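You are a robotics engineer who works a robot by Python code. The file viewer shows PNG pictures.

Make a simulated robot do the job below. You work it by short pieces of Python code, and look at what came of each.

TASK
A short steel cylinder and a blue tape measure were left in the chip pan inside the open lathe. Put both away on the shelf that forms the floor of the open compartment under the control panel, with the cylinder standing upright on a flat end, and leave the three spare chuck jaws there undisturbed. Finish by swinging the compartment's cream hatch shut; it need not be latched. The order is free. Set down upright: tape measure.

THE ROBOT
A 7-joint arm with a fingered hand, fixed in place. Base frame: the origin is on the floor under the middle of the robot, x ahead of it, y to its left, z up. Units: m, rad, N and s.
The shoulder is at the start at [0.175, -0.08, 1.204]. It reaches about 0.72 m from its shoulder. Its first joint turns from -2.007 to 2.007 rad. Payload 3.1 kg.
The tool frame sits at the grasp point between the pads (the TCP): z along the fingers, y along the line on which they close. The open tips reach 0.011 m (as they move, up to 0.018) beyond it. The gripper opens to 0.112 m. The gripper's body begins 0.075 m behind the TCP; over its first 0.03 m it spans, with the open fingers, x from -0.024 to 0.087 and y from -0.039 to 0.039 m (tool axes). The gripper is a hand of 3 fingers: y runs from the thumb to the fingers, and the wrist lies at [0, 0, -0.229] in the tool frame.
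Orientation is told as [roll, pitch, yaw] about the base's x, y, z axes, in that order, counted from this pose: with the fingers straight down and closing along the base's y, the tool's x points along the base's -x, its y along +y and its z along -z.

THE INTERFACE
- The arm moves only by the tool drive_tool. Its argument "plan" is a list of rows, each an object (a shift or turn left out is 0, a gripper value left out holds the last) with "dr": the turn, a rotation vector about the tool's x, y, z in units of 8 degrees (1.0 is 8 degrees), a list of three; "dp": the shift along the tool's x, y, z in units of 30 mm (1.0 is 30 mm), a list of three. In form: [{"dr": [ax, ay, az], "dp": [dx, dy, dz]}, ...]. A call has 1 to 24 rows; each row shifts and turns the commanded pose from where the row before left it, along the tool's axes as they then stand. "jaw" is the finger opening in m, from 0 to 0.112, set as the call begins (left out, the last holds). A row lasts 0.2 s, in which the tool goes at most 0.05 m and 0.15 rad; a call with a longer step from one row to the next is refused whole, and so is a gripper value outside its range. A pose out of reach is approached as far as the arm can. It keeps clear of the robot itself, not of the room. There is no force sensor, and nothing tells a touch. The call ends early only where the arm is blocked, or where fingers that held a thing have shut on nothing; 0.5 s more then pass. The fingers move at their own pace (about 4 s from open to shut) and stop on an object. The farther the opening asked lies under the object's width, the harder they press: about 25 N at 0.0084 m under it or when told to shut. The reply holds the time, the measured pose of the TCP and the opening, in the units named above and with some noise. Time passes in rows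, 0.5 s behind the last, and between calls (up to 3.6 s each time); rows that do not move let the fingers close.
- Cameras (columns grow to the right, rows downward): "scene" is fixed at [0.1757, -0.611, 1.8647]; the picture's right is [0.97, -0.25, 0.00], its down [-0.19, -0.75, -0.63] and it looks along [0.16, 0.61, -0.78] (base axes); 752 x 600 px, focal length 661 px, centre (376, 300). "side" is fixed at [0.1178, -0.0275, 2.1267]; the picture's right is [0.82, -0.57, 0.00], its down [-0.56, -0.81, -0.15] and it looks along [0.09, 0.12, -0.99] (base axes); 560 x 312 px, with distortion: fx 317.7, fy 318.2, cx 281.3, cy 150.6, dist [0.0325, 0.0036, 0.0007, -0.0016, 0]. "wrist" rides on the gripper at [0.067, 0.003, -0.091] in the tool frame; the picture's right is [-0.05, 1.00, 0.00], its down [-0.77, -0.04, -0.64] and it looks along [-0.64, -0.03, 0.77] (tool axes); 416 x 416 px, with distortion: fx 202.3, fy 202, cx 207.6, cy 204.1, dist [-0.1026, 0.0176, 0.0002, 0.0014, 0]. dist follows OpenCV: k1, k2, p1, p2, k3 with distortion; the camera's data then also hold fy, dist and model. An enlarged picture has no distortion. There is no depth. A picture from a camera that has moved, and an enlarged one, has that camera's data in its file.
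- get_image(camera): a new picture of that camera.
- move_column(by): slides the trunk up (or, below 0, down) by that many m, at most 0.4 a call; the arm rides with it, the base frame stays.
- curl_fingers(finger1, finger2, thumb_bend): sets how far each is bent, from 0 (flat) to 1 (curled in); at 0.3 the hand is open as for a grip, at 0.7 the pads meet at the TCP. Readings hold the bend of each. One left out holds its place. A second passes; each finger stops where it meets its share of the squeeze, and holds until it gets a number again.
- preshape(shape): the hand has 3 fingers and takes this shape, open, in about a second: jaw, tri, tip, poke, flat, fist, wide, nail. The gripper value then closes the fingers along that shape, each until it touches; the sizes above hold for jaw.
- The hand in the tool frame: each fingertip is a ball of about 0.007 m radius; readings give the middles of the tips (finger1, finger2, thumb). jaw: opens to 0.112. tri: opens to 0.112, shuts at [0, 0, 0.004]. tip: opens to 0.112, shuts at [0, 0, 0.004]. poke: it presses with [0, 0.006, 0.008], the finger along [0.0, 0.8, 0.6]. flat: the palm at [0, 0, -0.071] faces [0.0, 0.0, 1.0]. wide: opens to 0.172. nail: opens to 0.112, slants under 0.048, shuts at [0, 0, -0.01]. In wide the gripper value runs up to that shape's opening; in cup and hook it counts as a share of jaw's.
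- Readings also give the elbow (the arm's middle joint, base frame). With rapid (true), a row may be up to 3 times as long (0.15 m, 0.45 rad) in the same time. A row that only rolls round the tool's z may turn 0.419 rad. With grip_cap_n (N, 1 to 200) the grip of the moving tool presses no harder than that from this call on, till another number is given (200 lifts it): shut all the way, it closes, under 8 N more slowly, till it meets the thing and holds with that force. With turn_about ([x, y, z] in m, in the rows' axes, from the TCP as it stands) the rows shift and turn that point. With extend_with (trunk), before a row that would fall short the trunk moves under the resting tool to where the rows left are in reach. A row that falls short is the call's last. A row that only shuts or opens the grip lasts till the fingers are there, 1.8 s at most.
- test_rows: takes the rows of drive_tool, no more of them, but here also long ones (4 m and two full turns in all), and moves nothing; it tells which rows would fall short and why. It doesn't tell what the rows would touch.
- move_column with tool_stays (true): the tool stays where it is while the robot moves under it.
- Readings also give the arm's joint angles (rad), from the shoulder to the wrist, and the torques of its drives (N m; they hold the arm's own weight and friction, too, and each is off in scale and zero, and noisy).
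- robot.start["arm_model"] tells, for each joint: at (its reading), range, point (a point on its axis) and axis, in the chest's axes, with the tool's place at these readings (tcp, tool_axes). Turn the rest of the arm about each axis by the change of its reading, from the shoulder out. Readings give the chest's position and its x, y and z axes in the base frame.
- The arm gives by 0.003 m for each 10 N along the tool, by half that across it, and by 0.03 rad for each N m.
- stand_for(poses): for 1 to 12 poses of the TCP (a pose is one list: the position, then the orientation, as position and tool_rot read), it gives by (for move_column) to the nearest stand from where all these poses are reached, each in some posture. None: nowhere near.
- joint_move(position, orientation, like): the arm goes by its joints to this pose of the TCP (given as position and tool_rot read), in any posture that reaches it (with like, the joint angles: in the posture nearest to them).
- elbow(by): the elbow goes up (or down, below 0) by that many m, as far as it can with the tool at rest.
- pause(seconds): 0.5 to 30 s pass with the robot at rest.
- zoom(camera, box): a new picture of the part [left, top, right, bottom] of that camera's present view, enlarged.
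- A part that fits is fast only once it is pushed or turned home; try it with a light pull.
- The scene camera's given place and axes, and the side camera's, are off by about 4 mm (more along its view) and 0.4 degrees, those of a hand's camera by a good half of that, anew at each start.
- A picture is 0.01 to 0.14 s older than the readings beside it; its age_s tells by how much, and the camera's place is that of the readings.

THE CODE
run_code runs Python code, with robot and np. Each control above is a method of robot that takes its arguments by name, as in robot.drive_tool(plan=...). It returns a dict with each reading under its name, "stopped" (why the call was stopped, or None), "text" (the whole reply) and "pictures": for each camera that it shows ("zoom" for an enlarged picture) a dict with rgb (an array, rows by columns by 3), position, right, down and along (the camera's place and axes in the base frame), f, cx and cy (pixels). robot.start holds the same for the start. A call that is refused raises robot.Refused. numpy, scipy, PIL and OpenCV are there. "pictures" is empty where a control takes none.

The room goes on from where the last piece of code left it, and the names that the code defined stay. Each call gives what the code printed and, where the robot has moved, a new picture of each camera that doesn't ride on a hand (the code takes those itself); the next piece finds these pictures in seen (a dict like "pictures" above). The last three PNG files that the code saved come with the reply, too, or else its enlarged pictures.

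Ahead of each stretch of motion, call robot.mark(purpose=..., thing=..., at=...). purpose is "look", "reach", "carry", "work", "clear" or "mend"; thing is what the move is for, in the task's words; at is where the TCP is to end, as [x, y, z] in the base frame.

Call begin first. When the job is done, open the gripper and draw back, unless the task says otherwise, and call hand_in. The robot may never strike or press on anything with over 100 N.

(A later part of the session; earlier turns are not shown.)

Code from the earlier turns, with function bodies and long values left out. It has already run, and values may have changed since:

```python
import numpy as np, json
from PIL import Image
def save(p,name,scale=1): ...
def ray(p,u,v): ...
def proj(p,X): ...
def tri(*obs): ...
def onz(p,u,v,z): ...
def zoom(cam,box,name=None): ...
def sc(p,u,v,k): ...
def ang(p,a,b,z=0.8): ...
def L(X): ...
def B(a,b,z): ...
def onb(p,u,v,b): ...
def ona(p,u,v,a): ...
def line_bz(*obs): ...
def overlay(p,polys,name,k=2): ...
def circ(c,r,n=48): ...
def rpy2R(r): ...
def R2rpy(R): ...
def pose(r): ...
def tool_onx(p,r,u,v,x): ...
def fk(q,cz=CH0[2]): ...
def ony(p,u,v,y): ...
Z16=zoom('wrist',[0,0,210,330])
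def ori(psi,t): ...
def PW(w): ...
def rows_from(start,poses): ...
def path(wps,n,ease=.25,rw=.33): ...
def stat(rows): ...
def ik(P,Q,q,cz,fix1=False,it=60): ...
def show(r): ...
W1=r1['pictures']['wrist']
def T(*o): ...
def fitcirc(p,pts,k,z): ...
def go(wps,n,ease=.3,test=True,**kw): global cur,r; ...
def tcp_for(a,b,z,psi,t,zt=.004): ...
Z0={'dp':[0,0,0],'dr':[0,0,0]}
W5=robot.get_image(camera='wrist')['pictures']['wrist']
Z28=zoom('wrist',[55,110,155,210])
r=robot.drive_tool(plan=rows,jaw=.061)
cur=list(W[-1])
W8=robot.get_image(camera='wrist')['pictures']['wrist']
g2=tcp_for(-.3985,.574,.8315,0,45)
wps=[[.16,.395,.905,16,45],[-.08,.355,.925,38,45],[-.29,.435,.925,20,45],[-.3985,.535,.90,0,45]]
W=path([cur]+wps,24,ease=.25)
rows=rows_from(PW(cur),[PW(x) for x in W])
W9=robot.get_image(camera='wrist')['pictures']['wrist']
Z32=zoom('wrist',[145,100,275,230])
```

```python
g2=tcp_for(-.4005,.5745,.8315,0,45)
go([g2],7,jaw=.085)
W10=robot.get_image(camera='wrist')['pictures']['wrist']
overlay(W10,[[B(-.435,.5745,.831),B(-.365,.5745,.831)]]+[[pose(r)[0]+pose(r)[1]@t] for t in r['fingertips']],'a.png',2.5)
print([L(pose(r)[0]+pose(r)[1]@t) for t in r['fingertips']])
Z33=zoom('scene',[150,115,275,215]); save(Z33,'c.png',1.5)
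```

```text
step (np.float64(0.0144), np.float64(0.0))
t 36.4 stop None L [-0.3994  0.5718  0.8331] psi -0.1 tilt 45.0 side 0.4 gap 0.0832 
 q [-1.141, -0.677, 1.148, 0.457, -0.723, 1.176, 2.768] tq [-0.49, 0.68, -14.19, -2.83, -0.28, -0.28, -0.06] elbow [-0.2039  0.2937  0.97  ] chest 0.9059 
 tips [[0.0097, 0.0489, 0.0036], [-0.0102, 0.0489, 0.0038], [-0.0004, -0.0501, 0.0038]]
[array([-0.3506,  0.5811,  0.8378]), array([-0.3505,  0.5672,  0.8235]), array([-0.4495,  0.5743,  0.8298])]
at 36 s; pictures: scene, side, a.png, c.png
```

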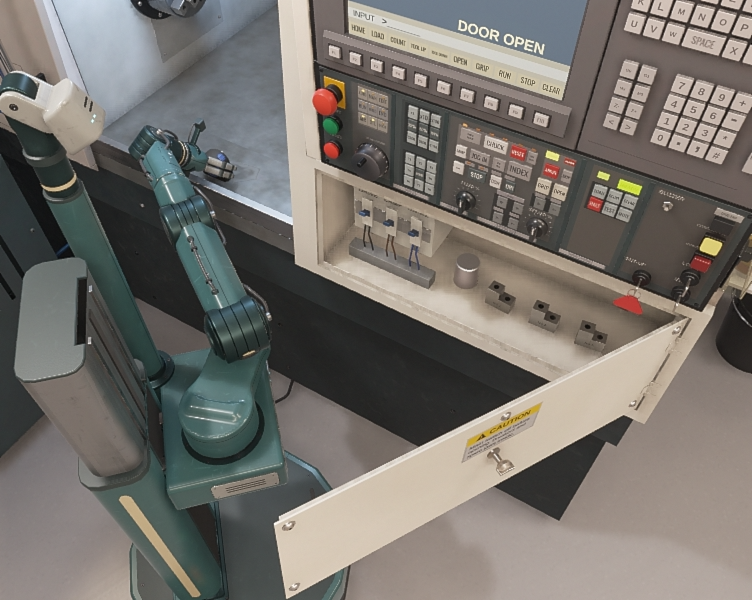

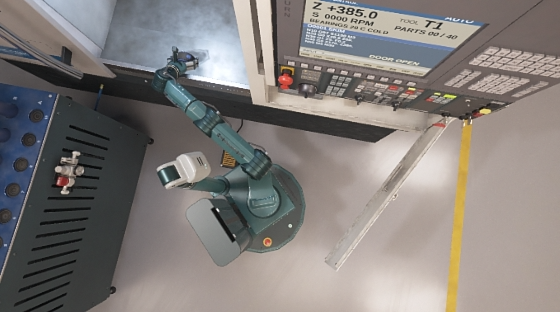

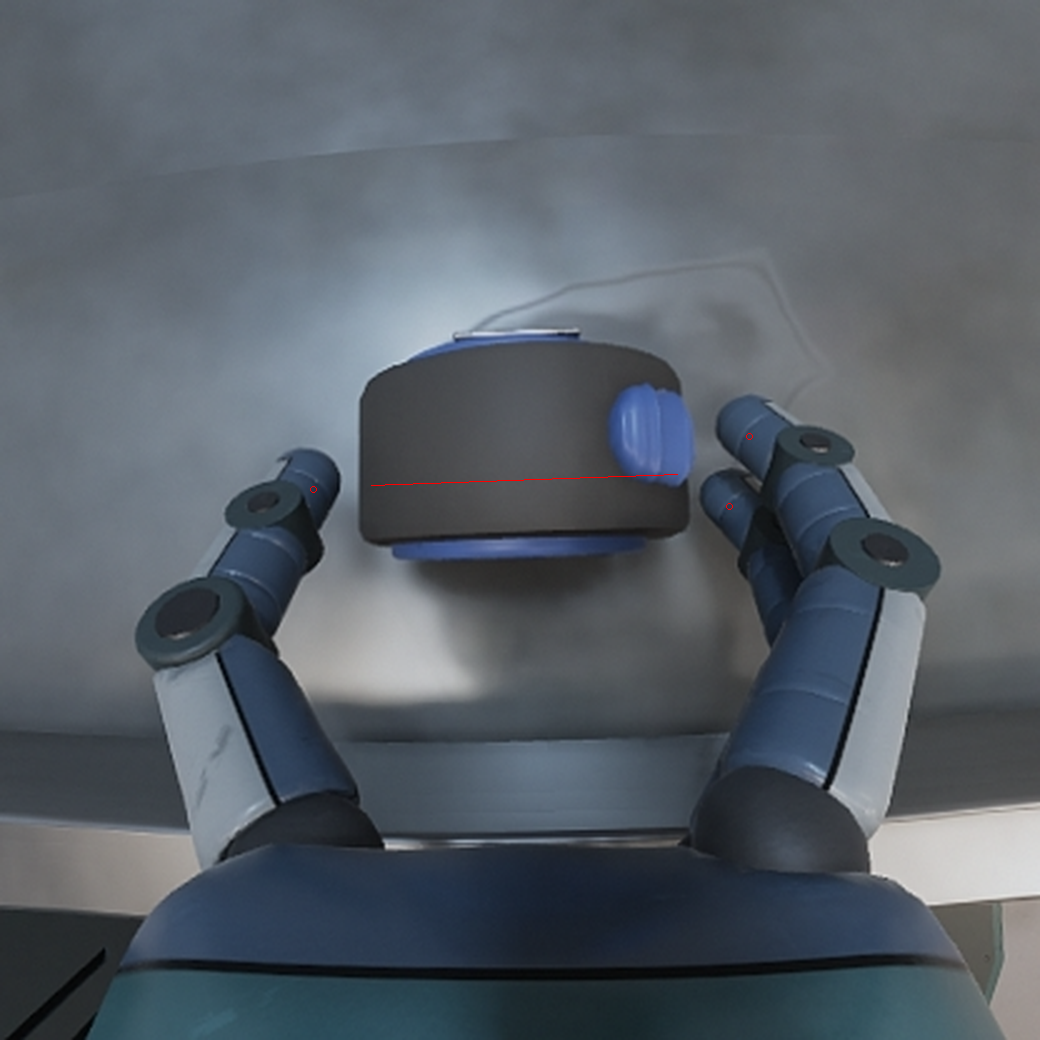

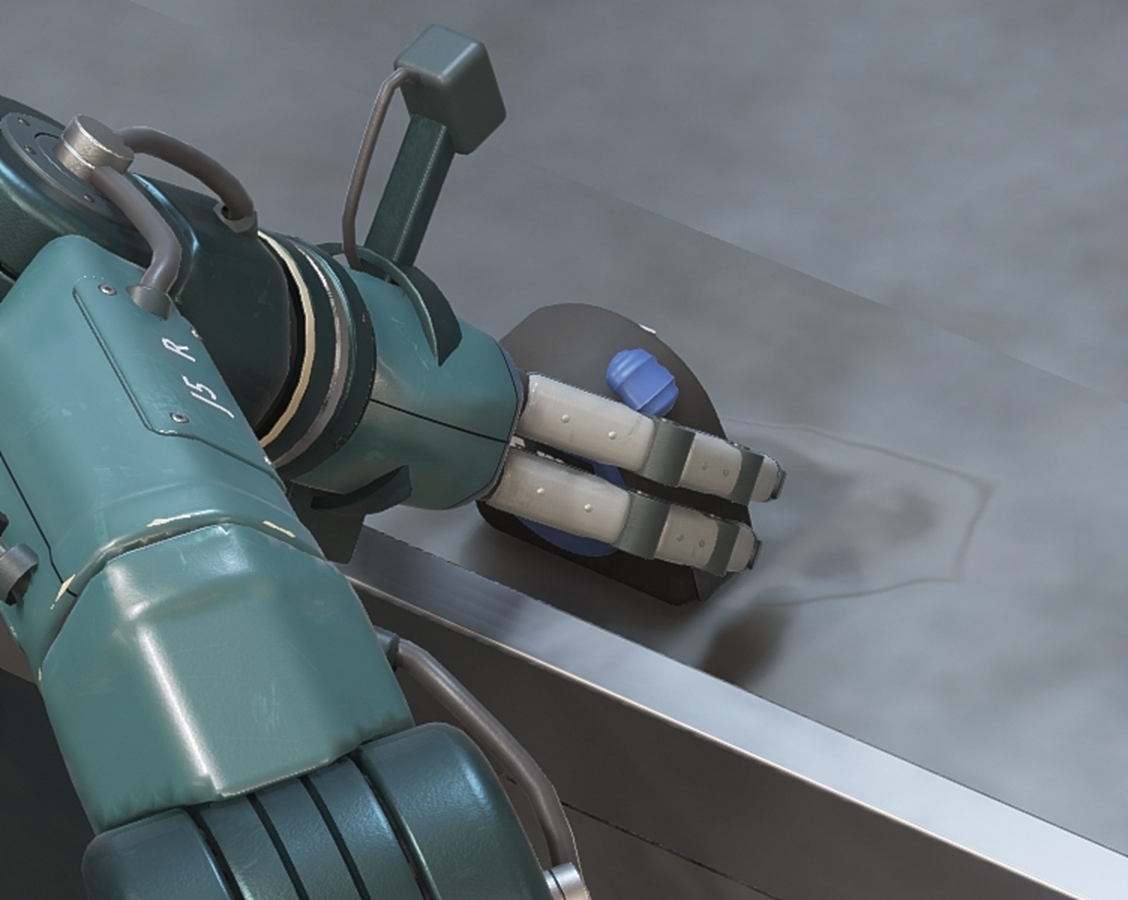

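```python
nw=[cur[0]-.0005,cur[1]+.002,cur[2],0,45]
r=robot.drive_tool(plan=rows_from(PW(cur),[PW(nw)])+[Z0]*4,jaw=0.0,grip_cap_n=16);cur=nw;show(r)
W11=robot.get_image(camera='wrist')['pictures']['wrist'];r11=r;save(W11,'a.png',2.5)
Z34=zoom('wrist',[110,90,310,290])
```

```text
t 37.9 stop None L [-0.4004  0.5734  0.832 ] psi -0.2 tilt 45.0 side 0.4 gap 0.0649 
 q [-1.155, -0.654, 1.15, 0.452, -0.719, 1.173, 2.759] tq [-0.7, 0.22, -13.66, -2.96, -0.23, -0.28, -0.04] elbow [-0.2036  0.2907  0.9691] chest 0.906 
 tips [[0.0099, 0.0383, 0.0055], [-0.0103, 0.0386, 0.0036], [-0.0001, -0.0408, 0.0035]]
at 38 s; pictures: scene, side, a.png
```

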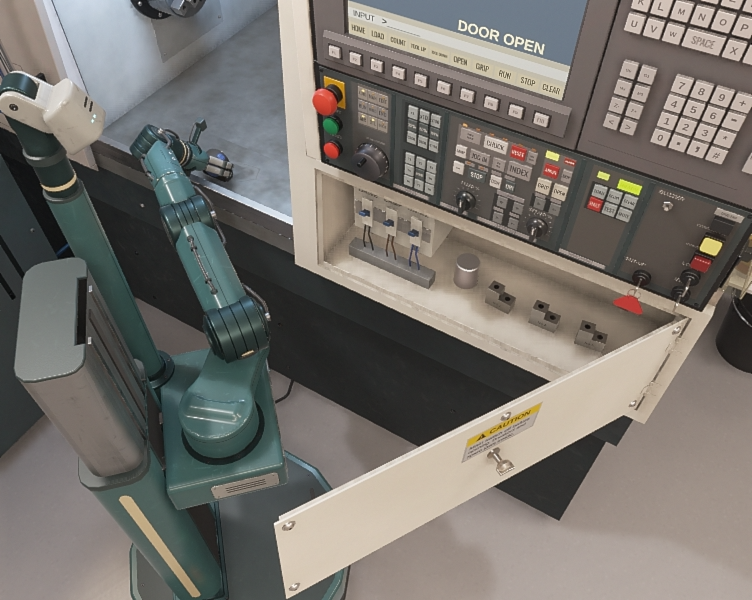

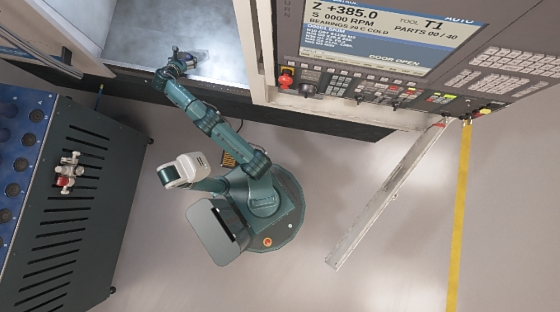

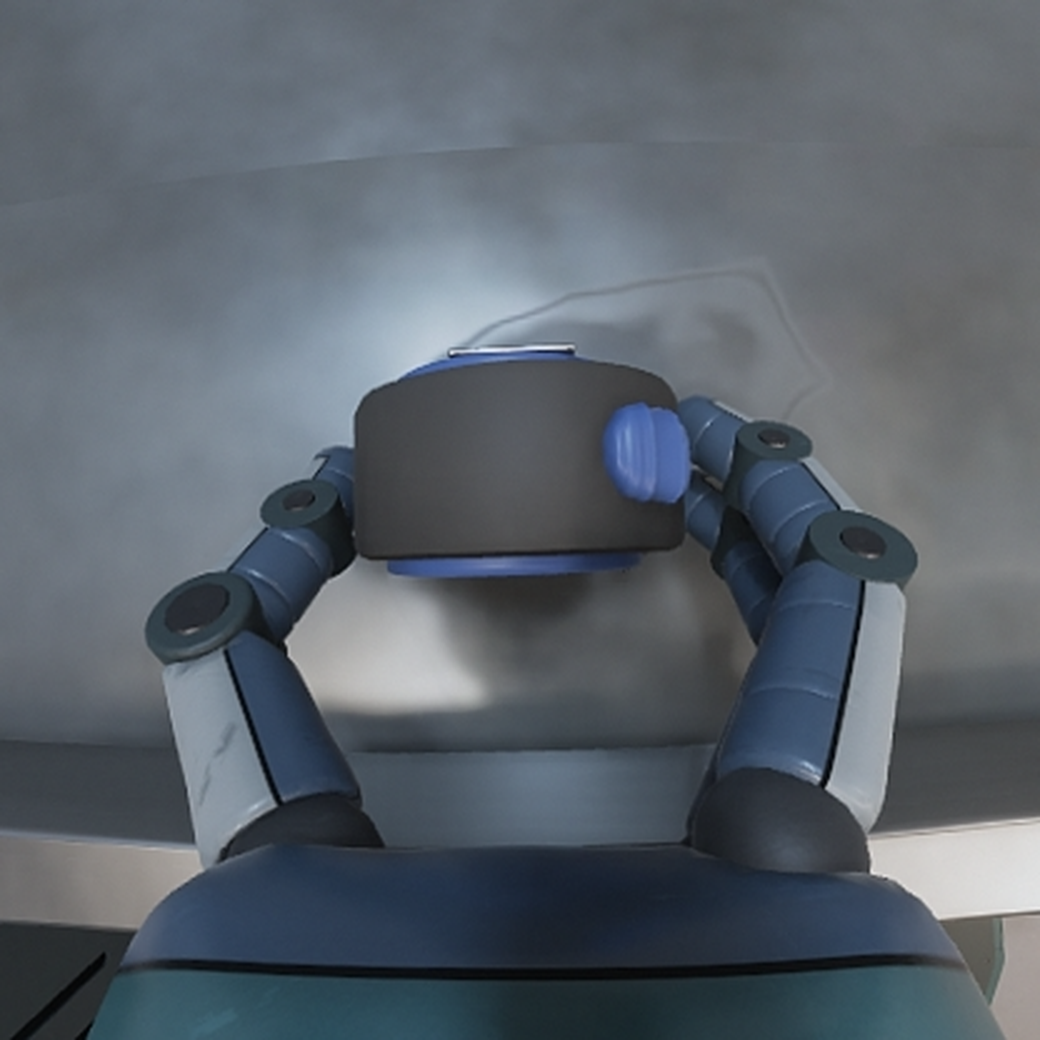

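```python
robot.mark(purpose='carry',thing='tape measure',at=B(.268,.505,.833).tolist())
go([[-.399,.57,.865,0,45],[-.39,.548,.902,2,45]],7,ease=.4)
Z35=zoom('wrist',[110,90,310,290])
Image.fromarray(np.hstack([Z34['rgb'],Z35['rgb']]).astype(np.uint8)).resize((1664,832),Image.LANCZOS).save('b.png')
for u,v,z in[(399,455,.802),(683,374,.802),(714,323,.848),(527,360,.802),(520,588,.81)]: print(L(onz(*sc(W8,u,v,2.5),z)))
```

```text
step (np.float64(0.0163), np.float64(0.0135))
t 39.8 stop None L [-0.3898  0.5502  0.9005] psi 1.6 tilt 45.3 side 0.3 gap 0.0642 
 q [-1.072, -0.791, 0.974, 0.504, -0.702, 1.278, 2.693] tq [0.5, -0.05, -15.98, -3.07, -0.67, -0.39, -0.05] elbow [-0.1843  0.2776  1.0105] chest 0.9059 
 tips [[0.0096, 0.037, 0.0035], [-0.0095, 0.0392, 0.0054], [-0.0001, -0.0408, 0.0035]]
[0.2072 0.5124 0.802 ]
[0.3248 0.5416 0.802 ]
[0.3219 0.5415 0.848 ]
[0.2609 0.5502 0.802 ]
[0.255  0.4575 0.81  ]
at 40 s; pictures: scene, side, b.png
```

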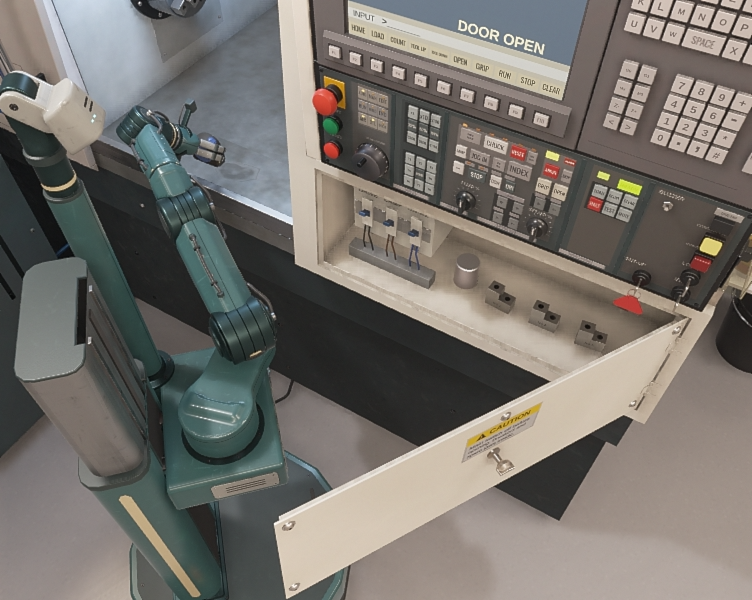

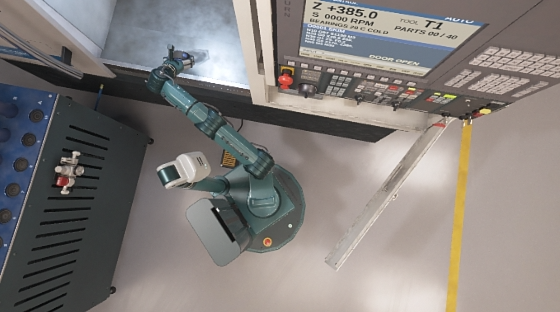

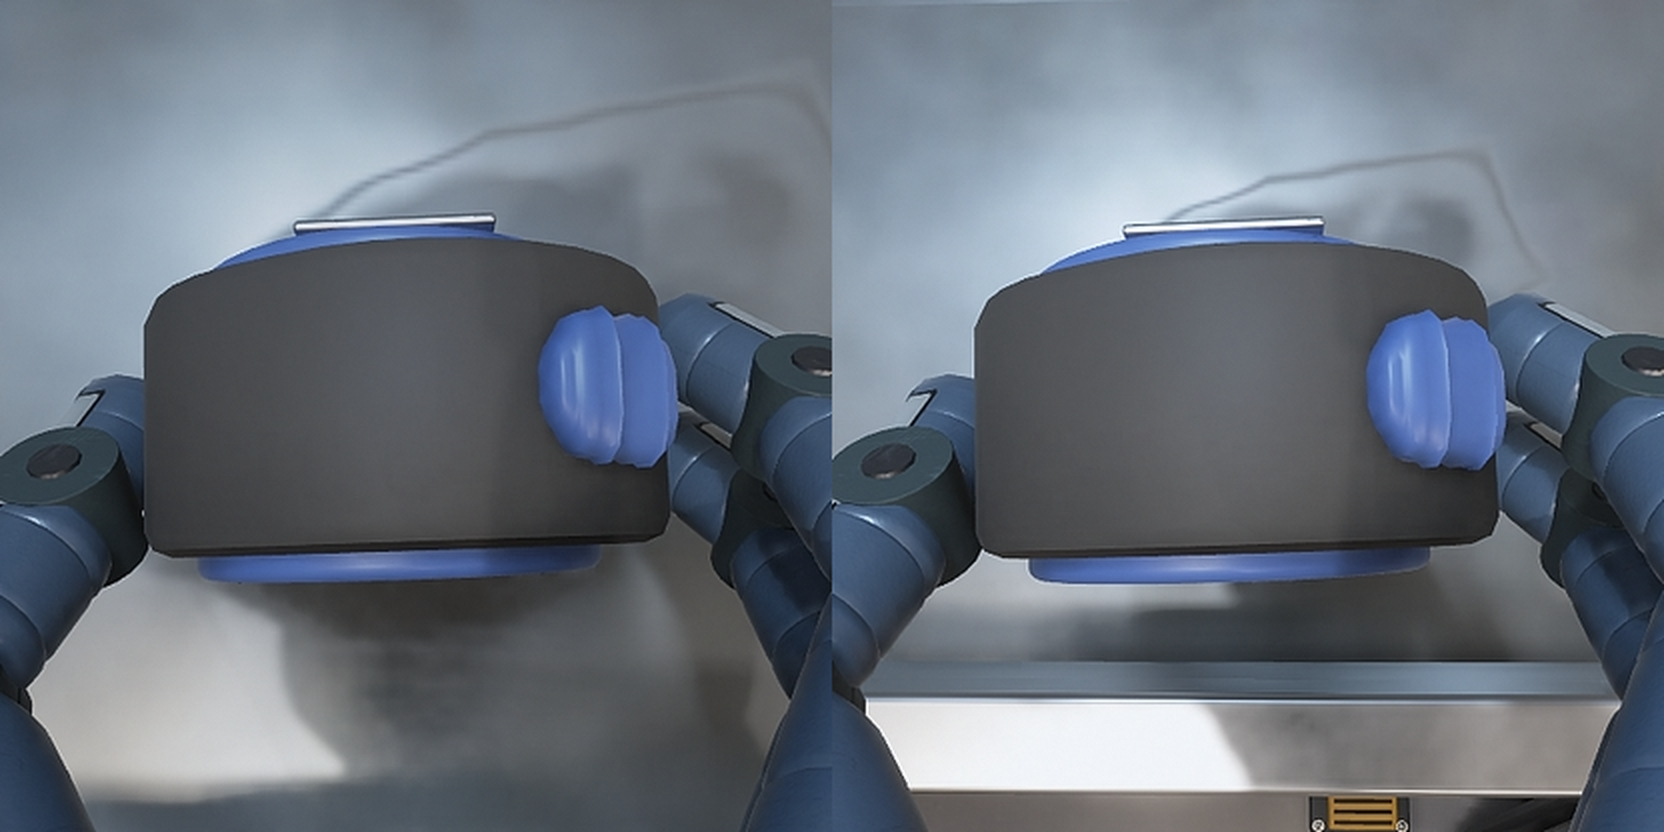

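```python
robot.mark(purpose='carry',thing='tape measure',at=B(.274,.507,.832).tolist())
wps=[[-.285,.43,.915,22,45],[-.10,.368,.915,40,45],[.05,.372,.90,35,45],[.205,.405,.885,11,45],[.274,.50,.862,0,45]]
go(wps,24,ease=.25)
W12=robot.get_image(camera='wrist')['pictures']['wrist'];r12=r
box=[B(.274+da,.508+db,.80) for da,db in[(-.036,-.018),(.037,-.018),(.037,.02),(-.036,.02),(-.036,-.018)]]
overlay(W12,[box],'a.png',2.5)
Z35=zoom('wrist',[110,90,310,290])
Image.fromarray(np.hstack([Z34['rgb'],Z35['rgb']]).astype(np.uint8)).resize((1664,832),Image.LANCZOS).save('b.png')
```

```text
step (np.float64(0.0419), np.float64(0.1268))
t 45.7 stop None L [0.2742 0.4987 0.8615] psi -0.1 tilt 45.2 side -0.1 gap 0.0642 
 q [0.806, -1.29, 0.297, 1.855, 0.775, 0.305, 0.606] tq [-0.21, 0.33, -10.37, -3.47, 0.18, -0.56, 0.01] elbow [0.2128 0.1355 1.1199] chest 0.9042 
 tips [[0.0096, 0.037, 0.0035], [-0.0095, 0.0392, 0.0054], [-0.0001, -0.0408, 0.0035]]
at 46 s; pictures: scene, side, a.png, b.png
```

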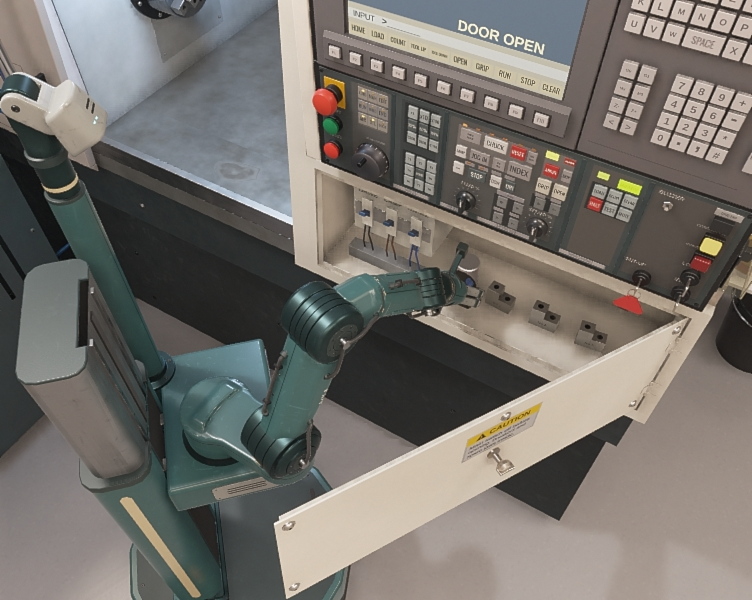

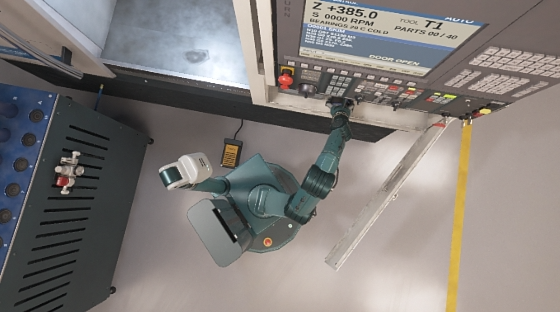

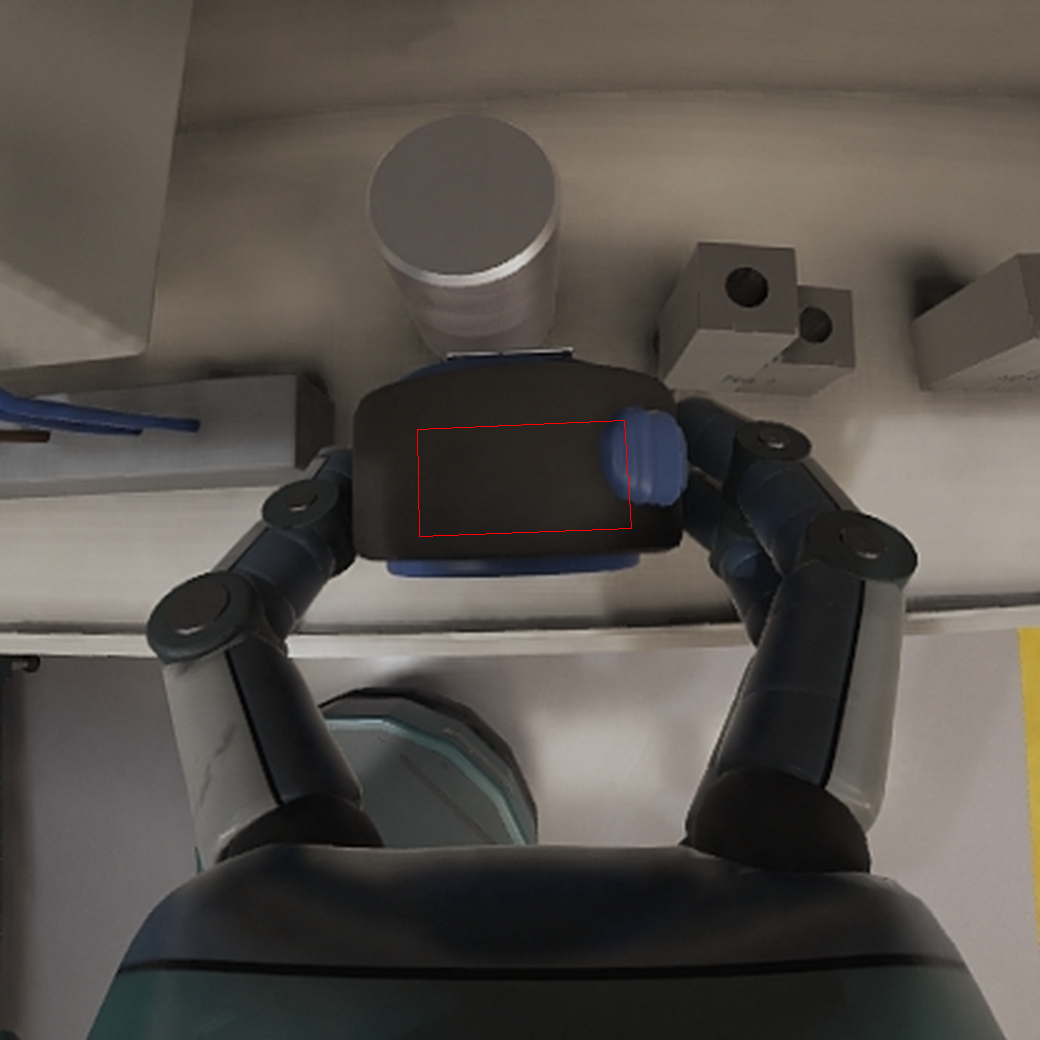

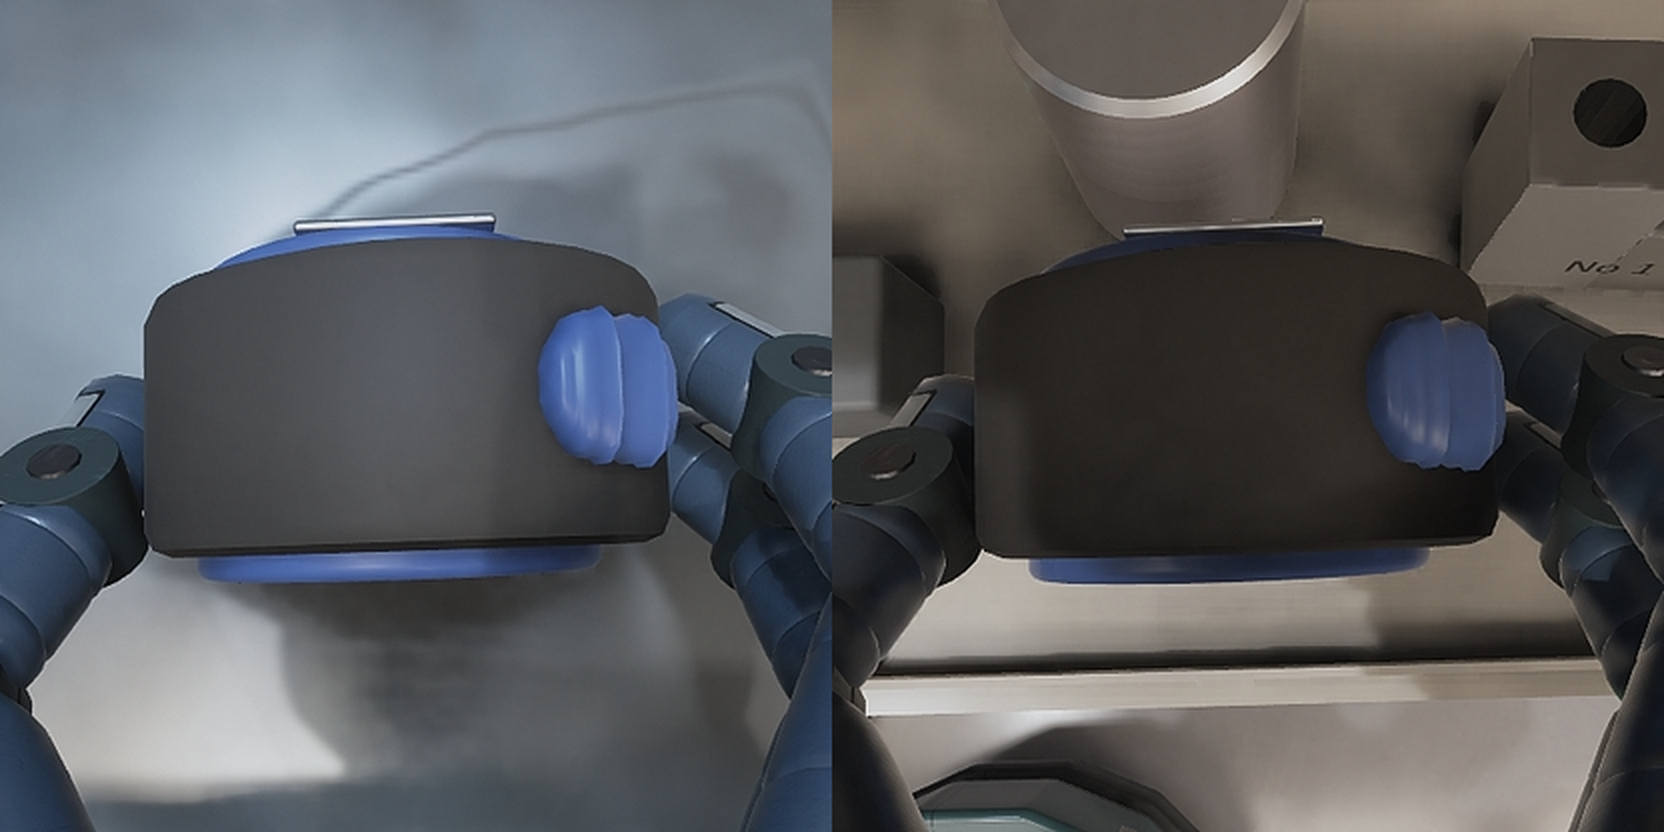

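```python
go([[.274,.508,.8315,0,45]],6,ease=.45)
Z35=zoom('wrist',[110,90,310,290])
Image.fromarray(np.hstack([Z34['rgb'],Z35['rgb']]).astype(np.uint8)).resize((1664,832),Image.LANCZOS).save('b.png')
Z31=zoom('scene',[400,230,540,340]); save(Z31,'c.png',1.5)
```

```text
step (np.float64(0.0081), np.float64(0.0))
t 47.2 stop None L [0.2737 0.5066 0.8336] psi -0.1 tilt 45.4 side 0.0 gap 0.0642 
 q [0.89, -1.391, 0.426, 1.794, 0.944, 0.248, 0.44] tq [-0.02, 0.99, -8.53, -1.56, -0.05, 0.06, 0.04] elbow [0.2151 0.151  1.1032] chest 0.9048 
 tips [[0.0096, 0.037, 0.0035], [-0.0095, 0.0392, 0.0054], [-0.0001, -0.0408, 0.0035]]
at 47 s; pictures: scene, side, b.png, c.png
```

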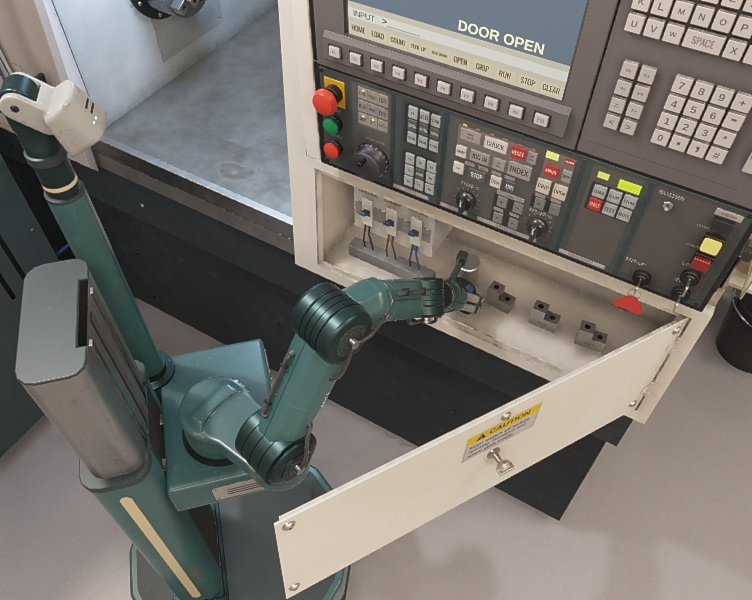

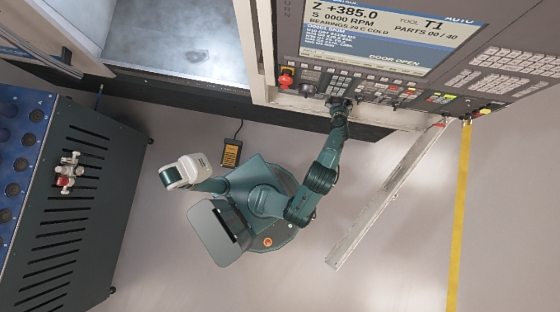

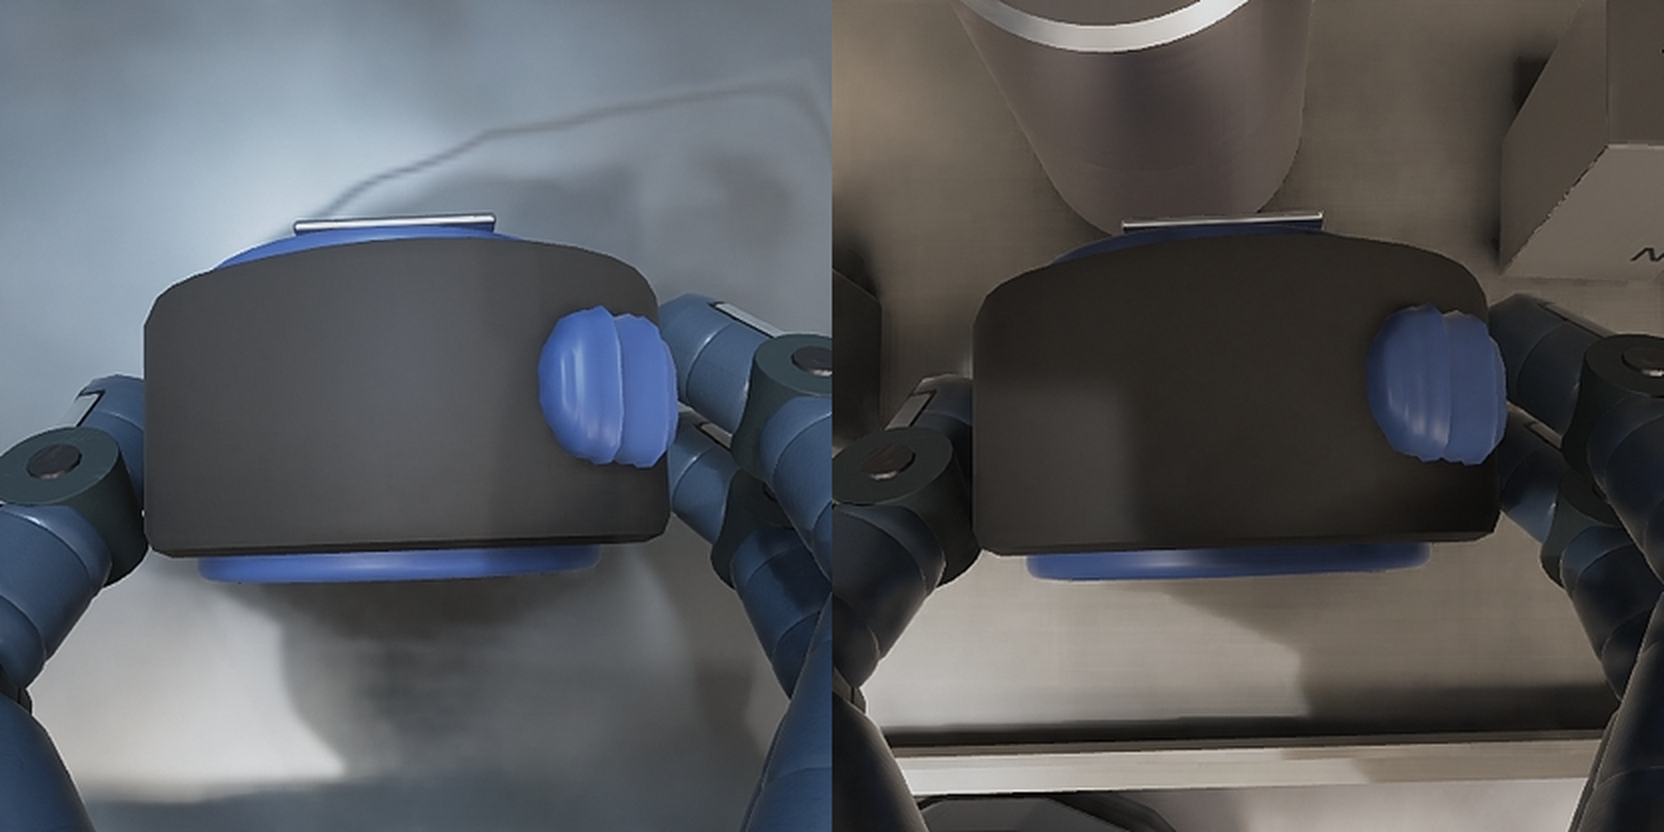

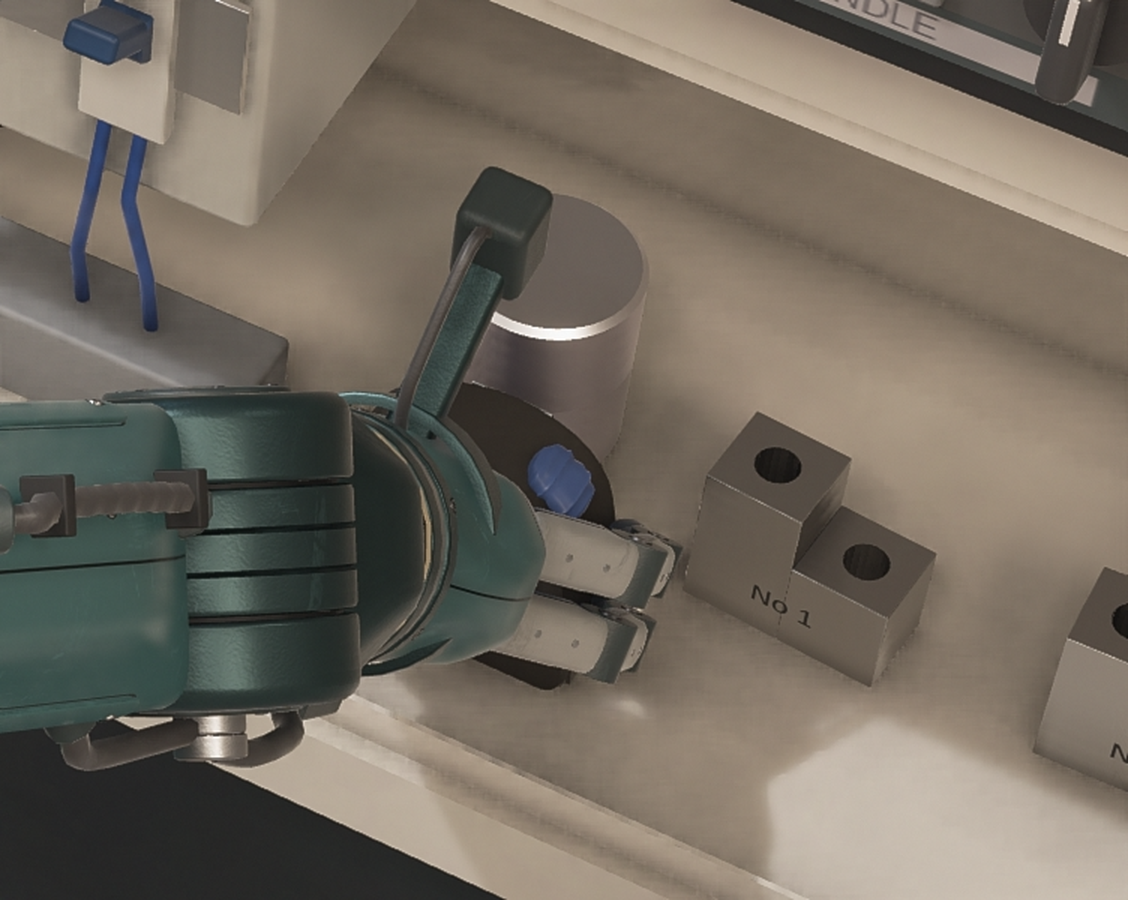

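```python
HG=np.array([.657,.449])
def hang(p): d=np.array(p[:2])-HG;return round(float(np.degrees(np.arctan2(-d[1],-d[0]))),2),round(float(np.linalg.norm(d)),3)
for o,z in[(sc(Z16,0,487,2.5),1.068),(sc(Z16,300,722,2.5),1.068),(sc(Z16,596,962,2.5),1.068),(sc(Z16,226,0,2.5),.80),(sc(Z16,604,655,2.5),.80),(sc(W1,0,82,2.5),.80),(sc(W1,430,642,2.5),.80)]:
    p=L(onz(*o,z));print(p,hang(p))
def hp(ang,rad,off,z,psi,t=55):
    A=np.radians(ang);d=np.array([-np.cos(A),-np.sin(A)]);n=np.array([np.sin(A),-np.cos(A)])
    p=HG+rad*d+off*n;return [p[0],p[1],z,psi,t]
RAD=.46;OFF=.016;ZP=.96
out=[[.276,.465,.862,0,45],[.30,.335,.865,8,28]]
over=[[.30,.335,1.265,8,28],[.385,.12,1.17,25,28],[.455,.015,1.12,38,35],[.468,.012,1.02,42,48],hp(58,RAD,OFF+.025,ZP,42)]
arc=[hp(a,RAD,OFF,ZP,14+28*a/58) for a in np.linspace(58,0,9)]
q=np.array(r['joint angles'])
for wv in path([cur]+out,6):
    q,e=ik(*PW(wv),q,.905);pts=fk(q,.905)[2];print(np.round(wv,3).tolist(),q.round(2),round(e,4),'el',L(pts[3]).round(2),'wr',L(pts[5]).round(2))
for wv in list(path(over,12))+arc:
    q,e=ik(*PW(wv),q,1.305);pts=fk(q,1.305)[2];print(np.round(wv,3).tolist(),q.round(2),round(e,4),'el',L(pts[3]).round(2),'wr',L(pts[5]).round(2))
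poses=[PW(x) for x in out]+[(P-[0,0,.4],Q) for P,Q in map(PW,over[1:]+arc)]
print(robot.test_rows(plan=rows_from(PW(cur),poses))['text'])
```

```text
[0.497  0.1773 1.068 ] (59.51, 0.315)
[0.5322 0.256  1.068 ] (57.11, 0.23)
[0.6211 0.4422 1.068 ] (10.73, 0.037)
[0.4422 0.0538 0.8   ] (61.47, 0.45)
[0.6416 0.4288 0.8   ] (52.68, 0.025)
[0.476  0.0917 0.8   ] (63.13, 0.401)
[0.6454 0.4293 0.8   ] (59.51, 0.023)
[0.274, 0.496, 0.843, 0.0, 45.0] [ 0.88 -1.37  0.36  1.85  0.89  0.27  0.49] 0.0 el [0.22 0.14 1.11] wr [0.27 0.33 1.01]
[0.276, 0.463, 0.862, 0.004, 44.992] [ 0.93 -1.39  0.24  1.94  0.85  0.31  0.51] 0.0 el [0.21 0.11 1.13] wr [0.28 0.3  1.02]
[0.281, 0.422, 0.864, 1.197, 42.455] [ 1.   -1.39  0.15  2.02  0.8   0.38  0.5 ] 0.0 el [0.21 0.08 1.13] wr [0.28 0.27 1.03]
[0.289, 0.382, 0.865, 3.87, 36.776] [ 1.01 -1.33  0.07  2.05  0.63  0.54  0.57] 0.0002 el [0.2  0.06 1.14] wr [0.3  0.25 1.05]
[0.297, 0.348, 0.865, 6.753, 30.65] [ 1.02 -1.28  0.04  2.02  0.5   0.7   0.6 ] 0.0001 el [0.2  0.05 1.14] wr [0.31 0.23 1.06]
[0.3, 0.335, 0.865, 8.0, 28.0] [ 1.03 -1.26  0.03  2.01  0.45  0.77  0.6 ] 0.0 el [0.2  0.04 1.14] wr [0.31 0.23 1.07]
[0.303, 0.322, 1.259, 8.742, 28.0] [ 1.07 -1.26  0.02  2.04  0.48  0.76  0.53] 0.0 el [0.2  0.04 1.54] wr [0.32 0.22 1.46]
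[0.312, 0.291, 1.246, 10.629, 28.0] [ 1.16 -1.26  0.03  2.1   0.55  0.76  0.35] 0.0 el [0.2  0.02 1.54] wr [0.33 0.19 1.45]
[0.329, 0.244, 1.226, 13.948, 28.0] [ 1.29 -1.23  0.07  2.15  0.63  0.79  0.06] 0.0001 el [0.2  0.01 1.54] wr [0.35 0.14 1.43]
[0.349, 0.194, 1.204, 18.086, 28.0] [ 1.42 -1.15  0.16  2.14  0.66  0.85 -0.24] 0.0001 el [ 0.22 -0.    1.53] wr [0.38 0.09 1.41]
[0.373, 0.144, 1.181, 22.628, 28.0] [ 1.5  -1.06  0.29  2.08  0.63  0.91 -0.48] 0.0001 el [ 0.24 -0.02  1.52] wr [0.41 0.05 1.38]
[0.399, 0.095, 1.161, 27.525, 28.403] [ 1.56 -0.94  0.44  1.95  0.57  1.   -0.68] 0.0001 el [ 0.27 -0.03  1.5 ] wr [ 0.45 -0.    1.36]
[0.429, 0.047, 1.145, 32.879, 30.749] [ 1.57 -0.8   0.62  1.72  0.49  1.15 -0.85] 0.0002 el [ 0.31 -0.05  1.48] wr [ 0.49 -0.05  1.34]
[0.458, 0.014, 1.111, 38.749, 36.214] [ 1.51 -0.62  0.91  1.4   0.45  1.33 -1.  ] 0.0 el [ 0.35 -0.07  1.42] wr [ 0.54 -0.09  1.3 ]
[0.466, 0.012, 1.053, 41.466, 43.897] [ 1.41 -0.47  1.24  1.1   0.46  1.46 -1.09] 0.0 el [ 0.39 -0.08  1.35] wr [ 0.57 -0.11  1.22]
[0.465, 0.016, 1.0, 42.0, 50.424] [ 1.28 -0.28  1.57  0.73  0.47  1.61 -1.12] 0.0001 el [ 0.4  -0.07  1.27] wr [ 0.58 -0.12  1.15]
[0.454, 0.03, 0.971, 42.0, 53.753] [ 1.22 -0.21  1.72  0.59  0.49  1.65 -1.13] 0.0 el [ 0.39 -0.07  1.24] wr [ 0.58 -0.11  1.11]
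[0.448, 0.037, 0.96, 42.0, 55.0] [ 1.19 -0.18  1.78  0.54  0.5   1.66 -1.13] 0.0001 el [ 0.39 -0.06  1.22] wr [ 0.57 -0.1   1.09]
[0.427, 0.05, 0.96, 42.0, 55.0] [ 1.31 -0.37  1.64  0.88  0.54  1.48 -1.19] 0.0002 el [ 0.39 -0.06  1.26] wr [ 0.55 -0.09  1.09]
[0.378, 0.083, 0.96, 38.5, 55.0] [ 1.43 -0.58  1.47  1.35  0.71  1.19 -1.32] 0.0 el [ 0.39 -0.06  1.3 ] wr [ 0.49 -0.06  1.09]
[0.334, 0.121, 0.96, 35.0, 55.0] [ 1.47 -0.73  1.39  1.66  0.96  1.01 -1.48] 0.0 el [ 0.39 -0.04  1.31] wr [ 0.44 -0.03  1.09]
[0.295, 0.164, 0.96, 31.5, 55.0] [ 1.46 -0.88  1.36  1.88  1.3   0.93 -1.7 ] 0.0 el [0.38 0.   1.32] wr [0.39 0.   1.09]
[0.262, 0.212, 0.96, 28.0, 55.0] [ 1.41 -1.04  1.37  2.03  1.68  0.96 -1.89] 0.0 el [0.37 0.06 1.32] wr [0.35 0.05 1.09]
[0.236, 0.264, 0.96, 24.5, 55.0] [ 1.31 -1.2   1.38  2.11  2.02  1.08 -1.96] 0.0 el [0.35 0.12 1.32] wr [0.31 0.09 1.09]
[0.216, 0.318, 0.96, 21.0, 55.0] [ 1.16 -1.32  1.39  2.12  2.31  1.19 -1.9 ] 0.0001 el [0.31 0.18 1.32] wr [0.28 0.14 1.09]
[0.203, 0.375, 0.96, 17.5, 55.0] [ 1.01 -1.39  1.38  2.07  2.53  1.2  -1.78] 0.0 el [0.27 0.23 1.32] wr [0.26 0.2  1.09]
[0.197, 0.433, 0.96, 14.0, 55.0] [ 0.87 -1.39  1.36  1.97  2.68  1.13 -1.67] 0.0001 el [0.24 0.26 1.32] wr [0.24 0.25 1.09]
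every row is in reach
fingertips at the last pose, as now bent (base frame): [[0.483, 0.155, 0.565], [0.479, 0.145, 0.548], [0.413, 0.19, 0.557]]
at 47 s; pictures: scene, side
```

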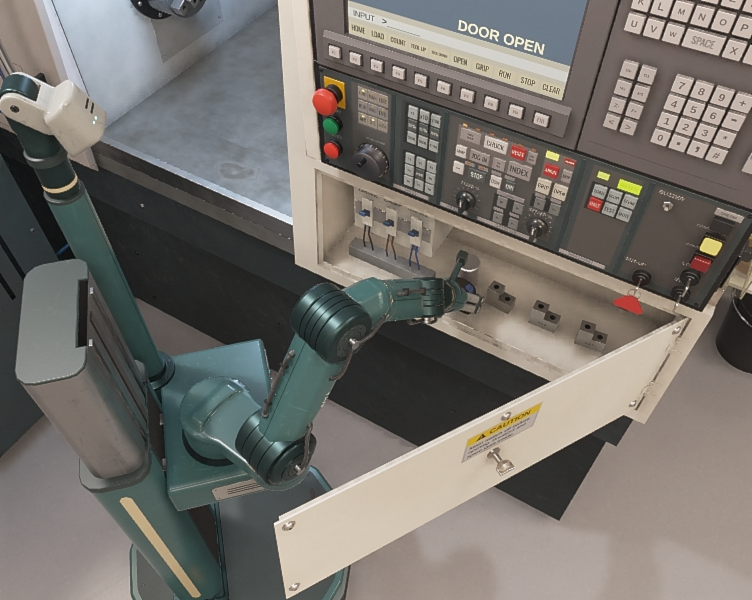

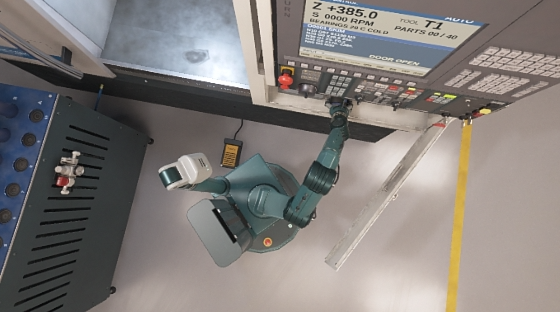

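```python
robot.mark(purpose='clear',thing='tape measure',at=B(.30,.335,.865).tolist())
W=path([cur]+out,9,ease=.4)
rows=[Z0]*3+rows_from(PW(cur),[PW(x) for x in W]);print(stat(rows))
r=robot.drive_tool(plan=rows,jaw=.083);cur=list(W[-1]);show(r)
W13=robot.get_image(camera='wrist')['pictures']['wrist'];r13=r;save(W13,'a.png',2.5)
Z36=zoom('scene',[400,220,620,380]); save(Z36,'b.png',1.6)
Z37=zoom('scene',[270,150,420,290]); save(Z37,'c.png',1.6)
```

```text
(np.float64(0.0326), np.float64(0.0937))
t 51.7 stop None L [0.3007 0.3345 0.8644] psi 8.0 tilt 28.2 side 0.2 gap 0.0828 
 q [1.03, -1.262, 0.026, 2.014, 0.449, 0.759, 0.602] tq [-0.15, 0.39, -6.14, -2.85, 0.14, -0.27, 0.0] elbow [0.1977 0.0407 1.1388] chest 0.9047 
 tips [[0.0088, 0.0487, 0.0048], [-0.0098, 0.048, 0.0052], [-0.0006, -0.0489, 0.0044]]
at 52 s; pictures: scene, side, a.png, b.png, c.png
```

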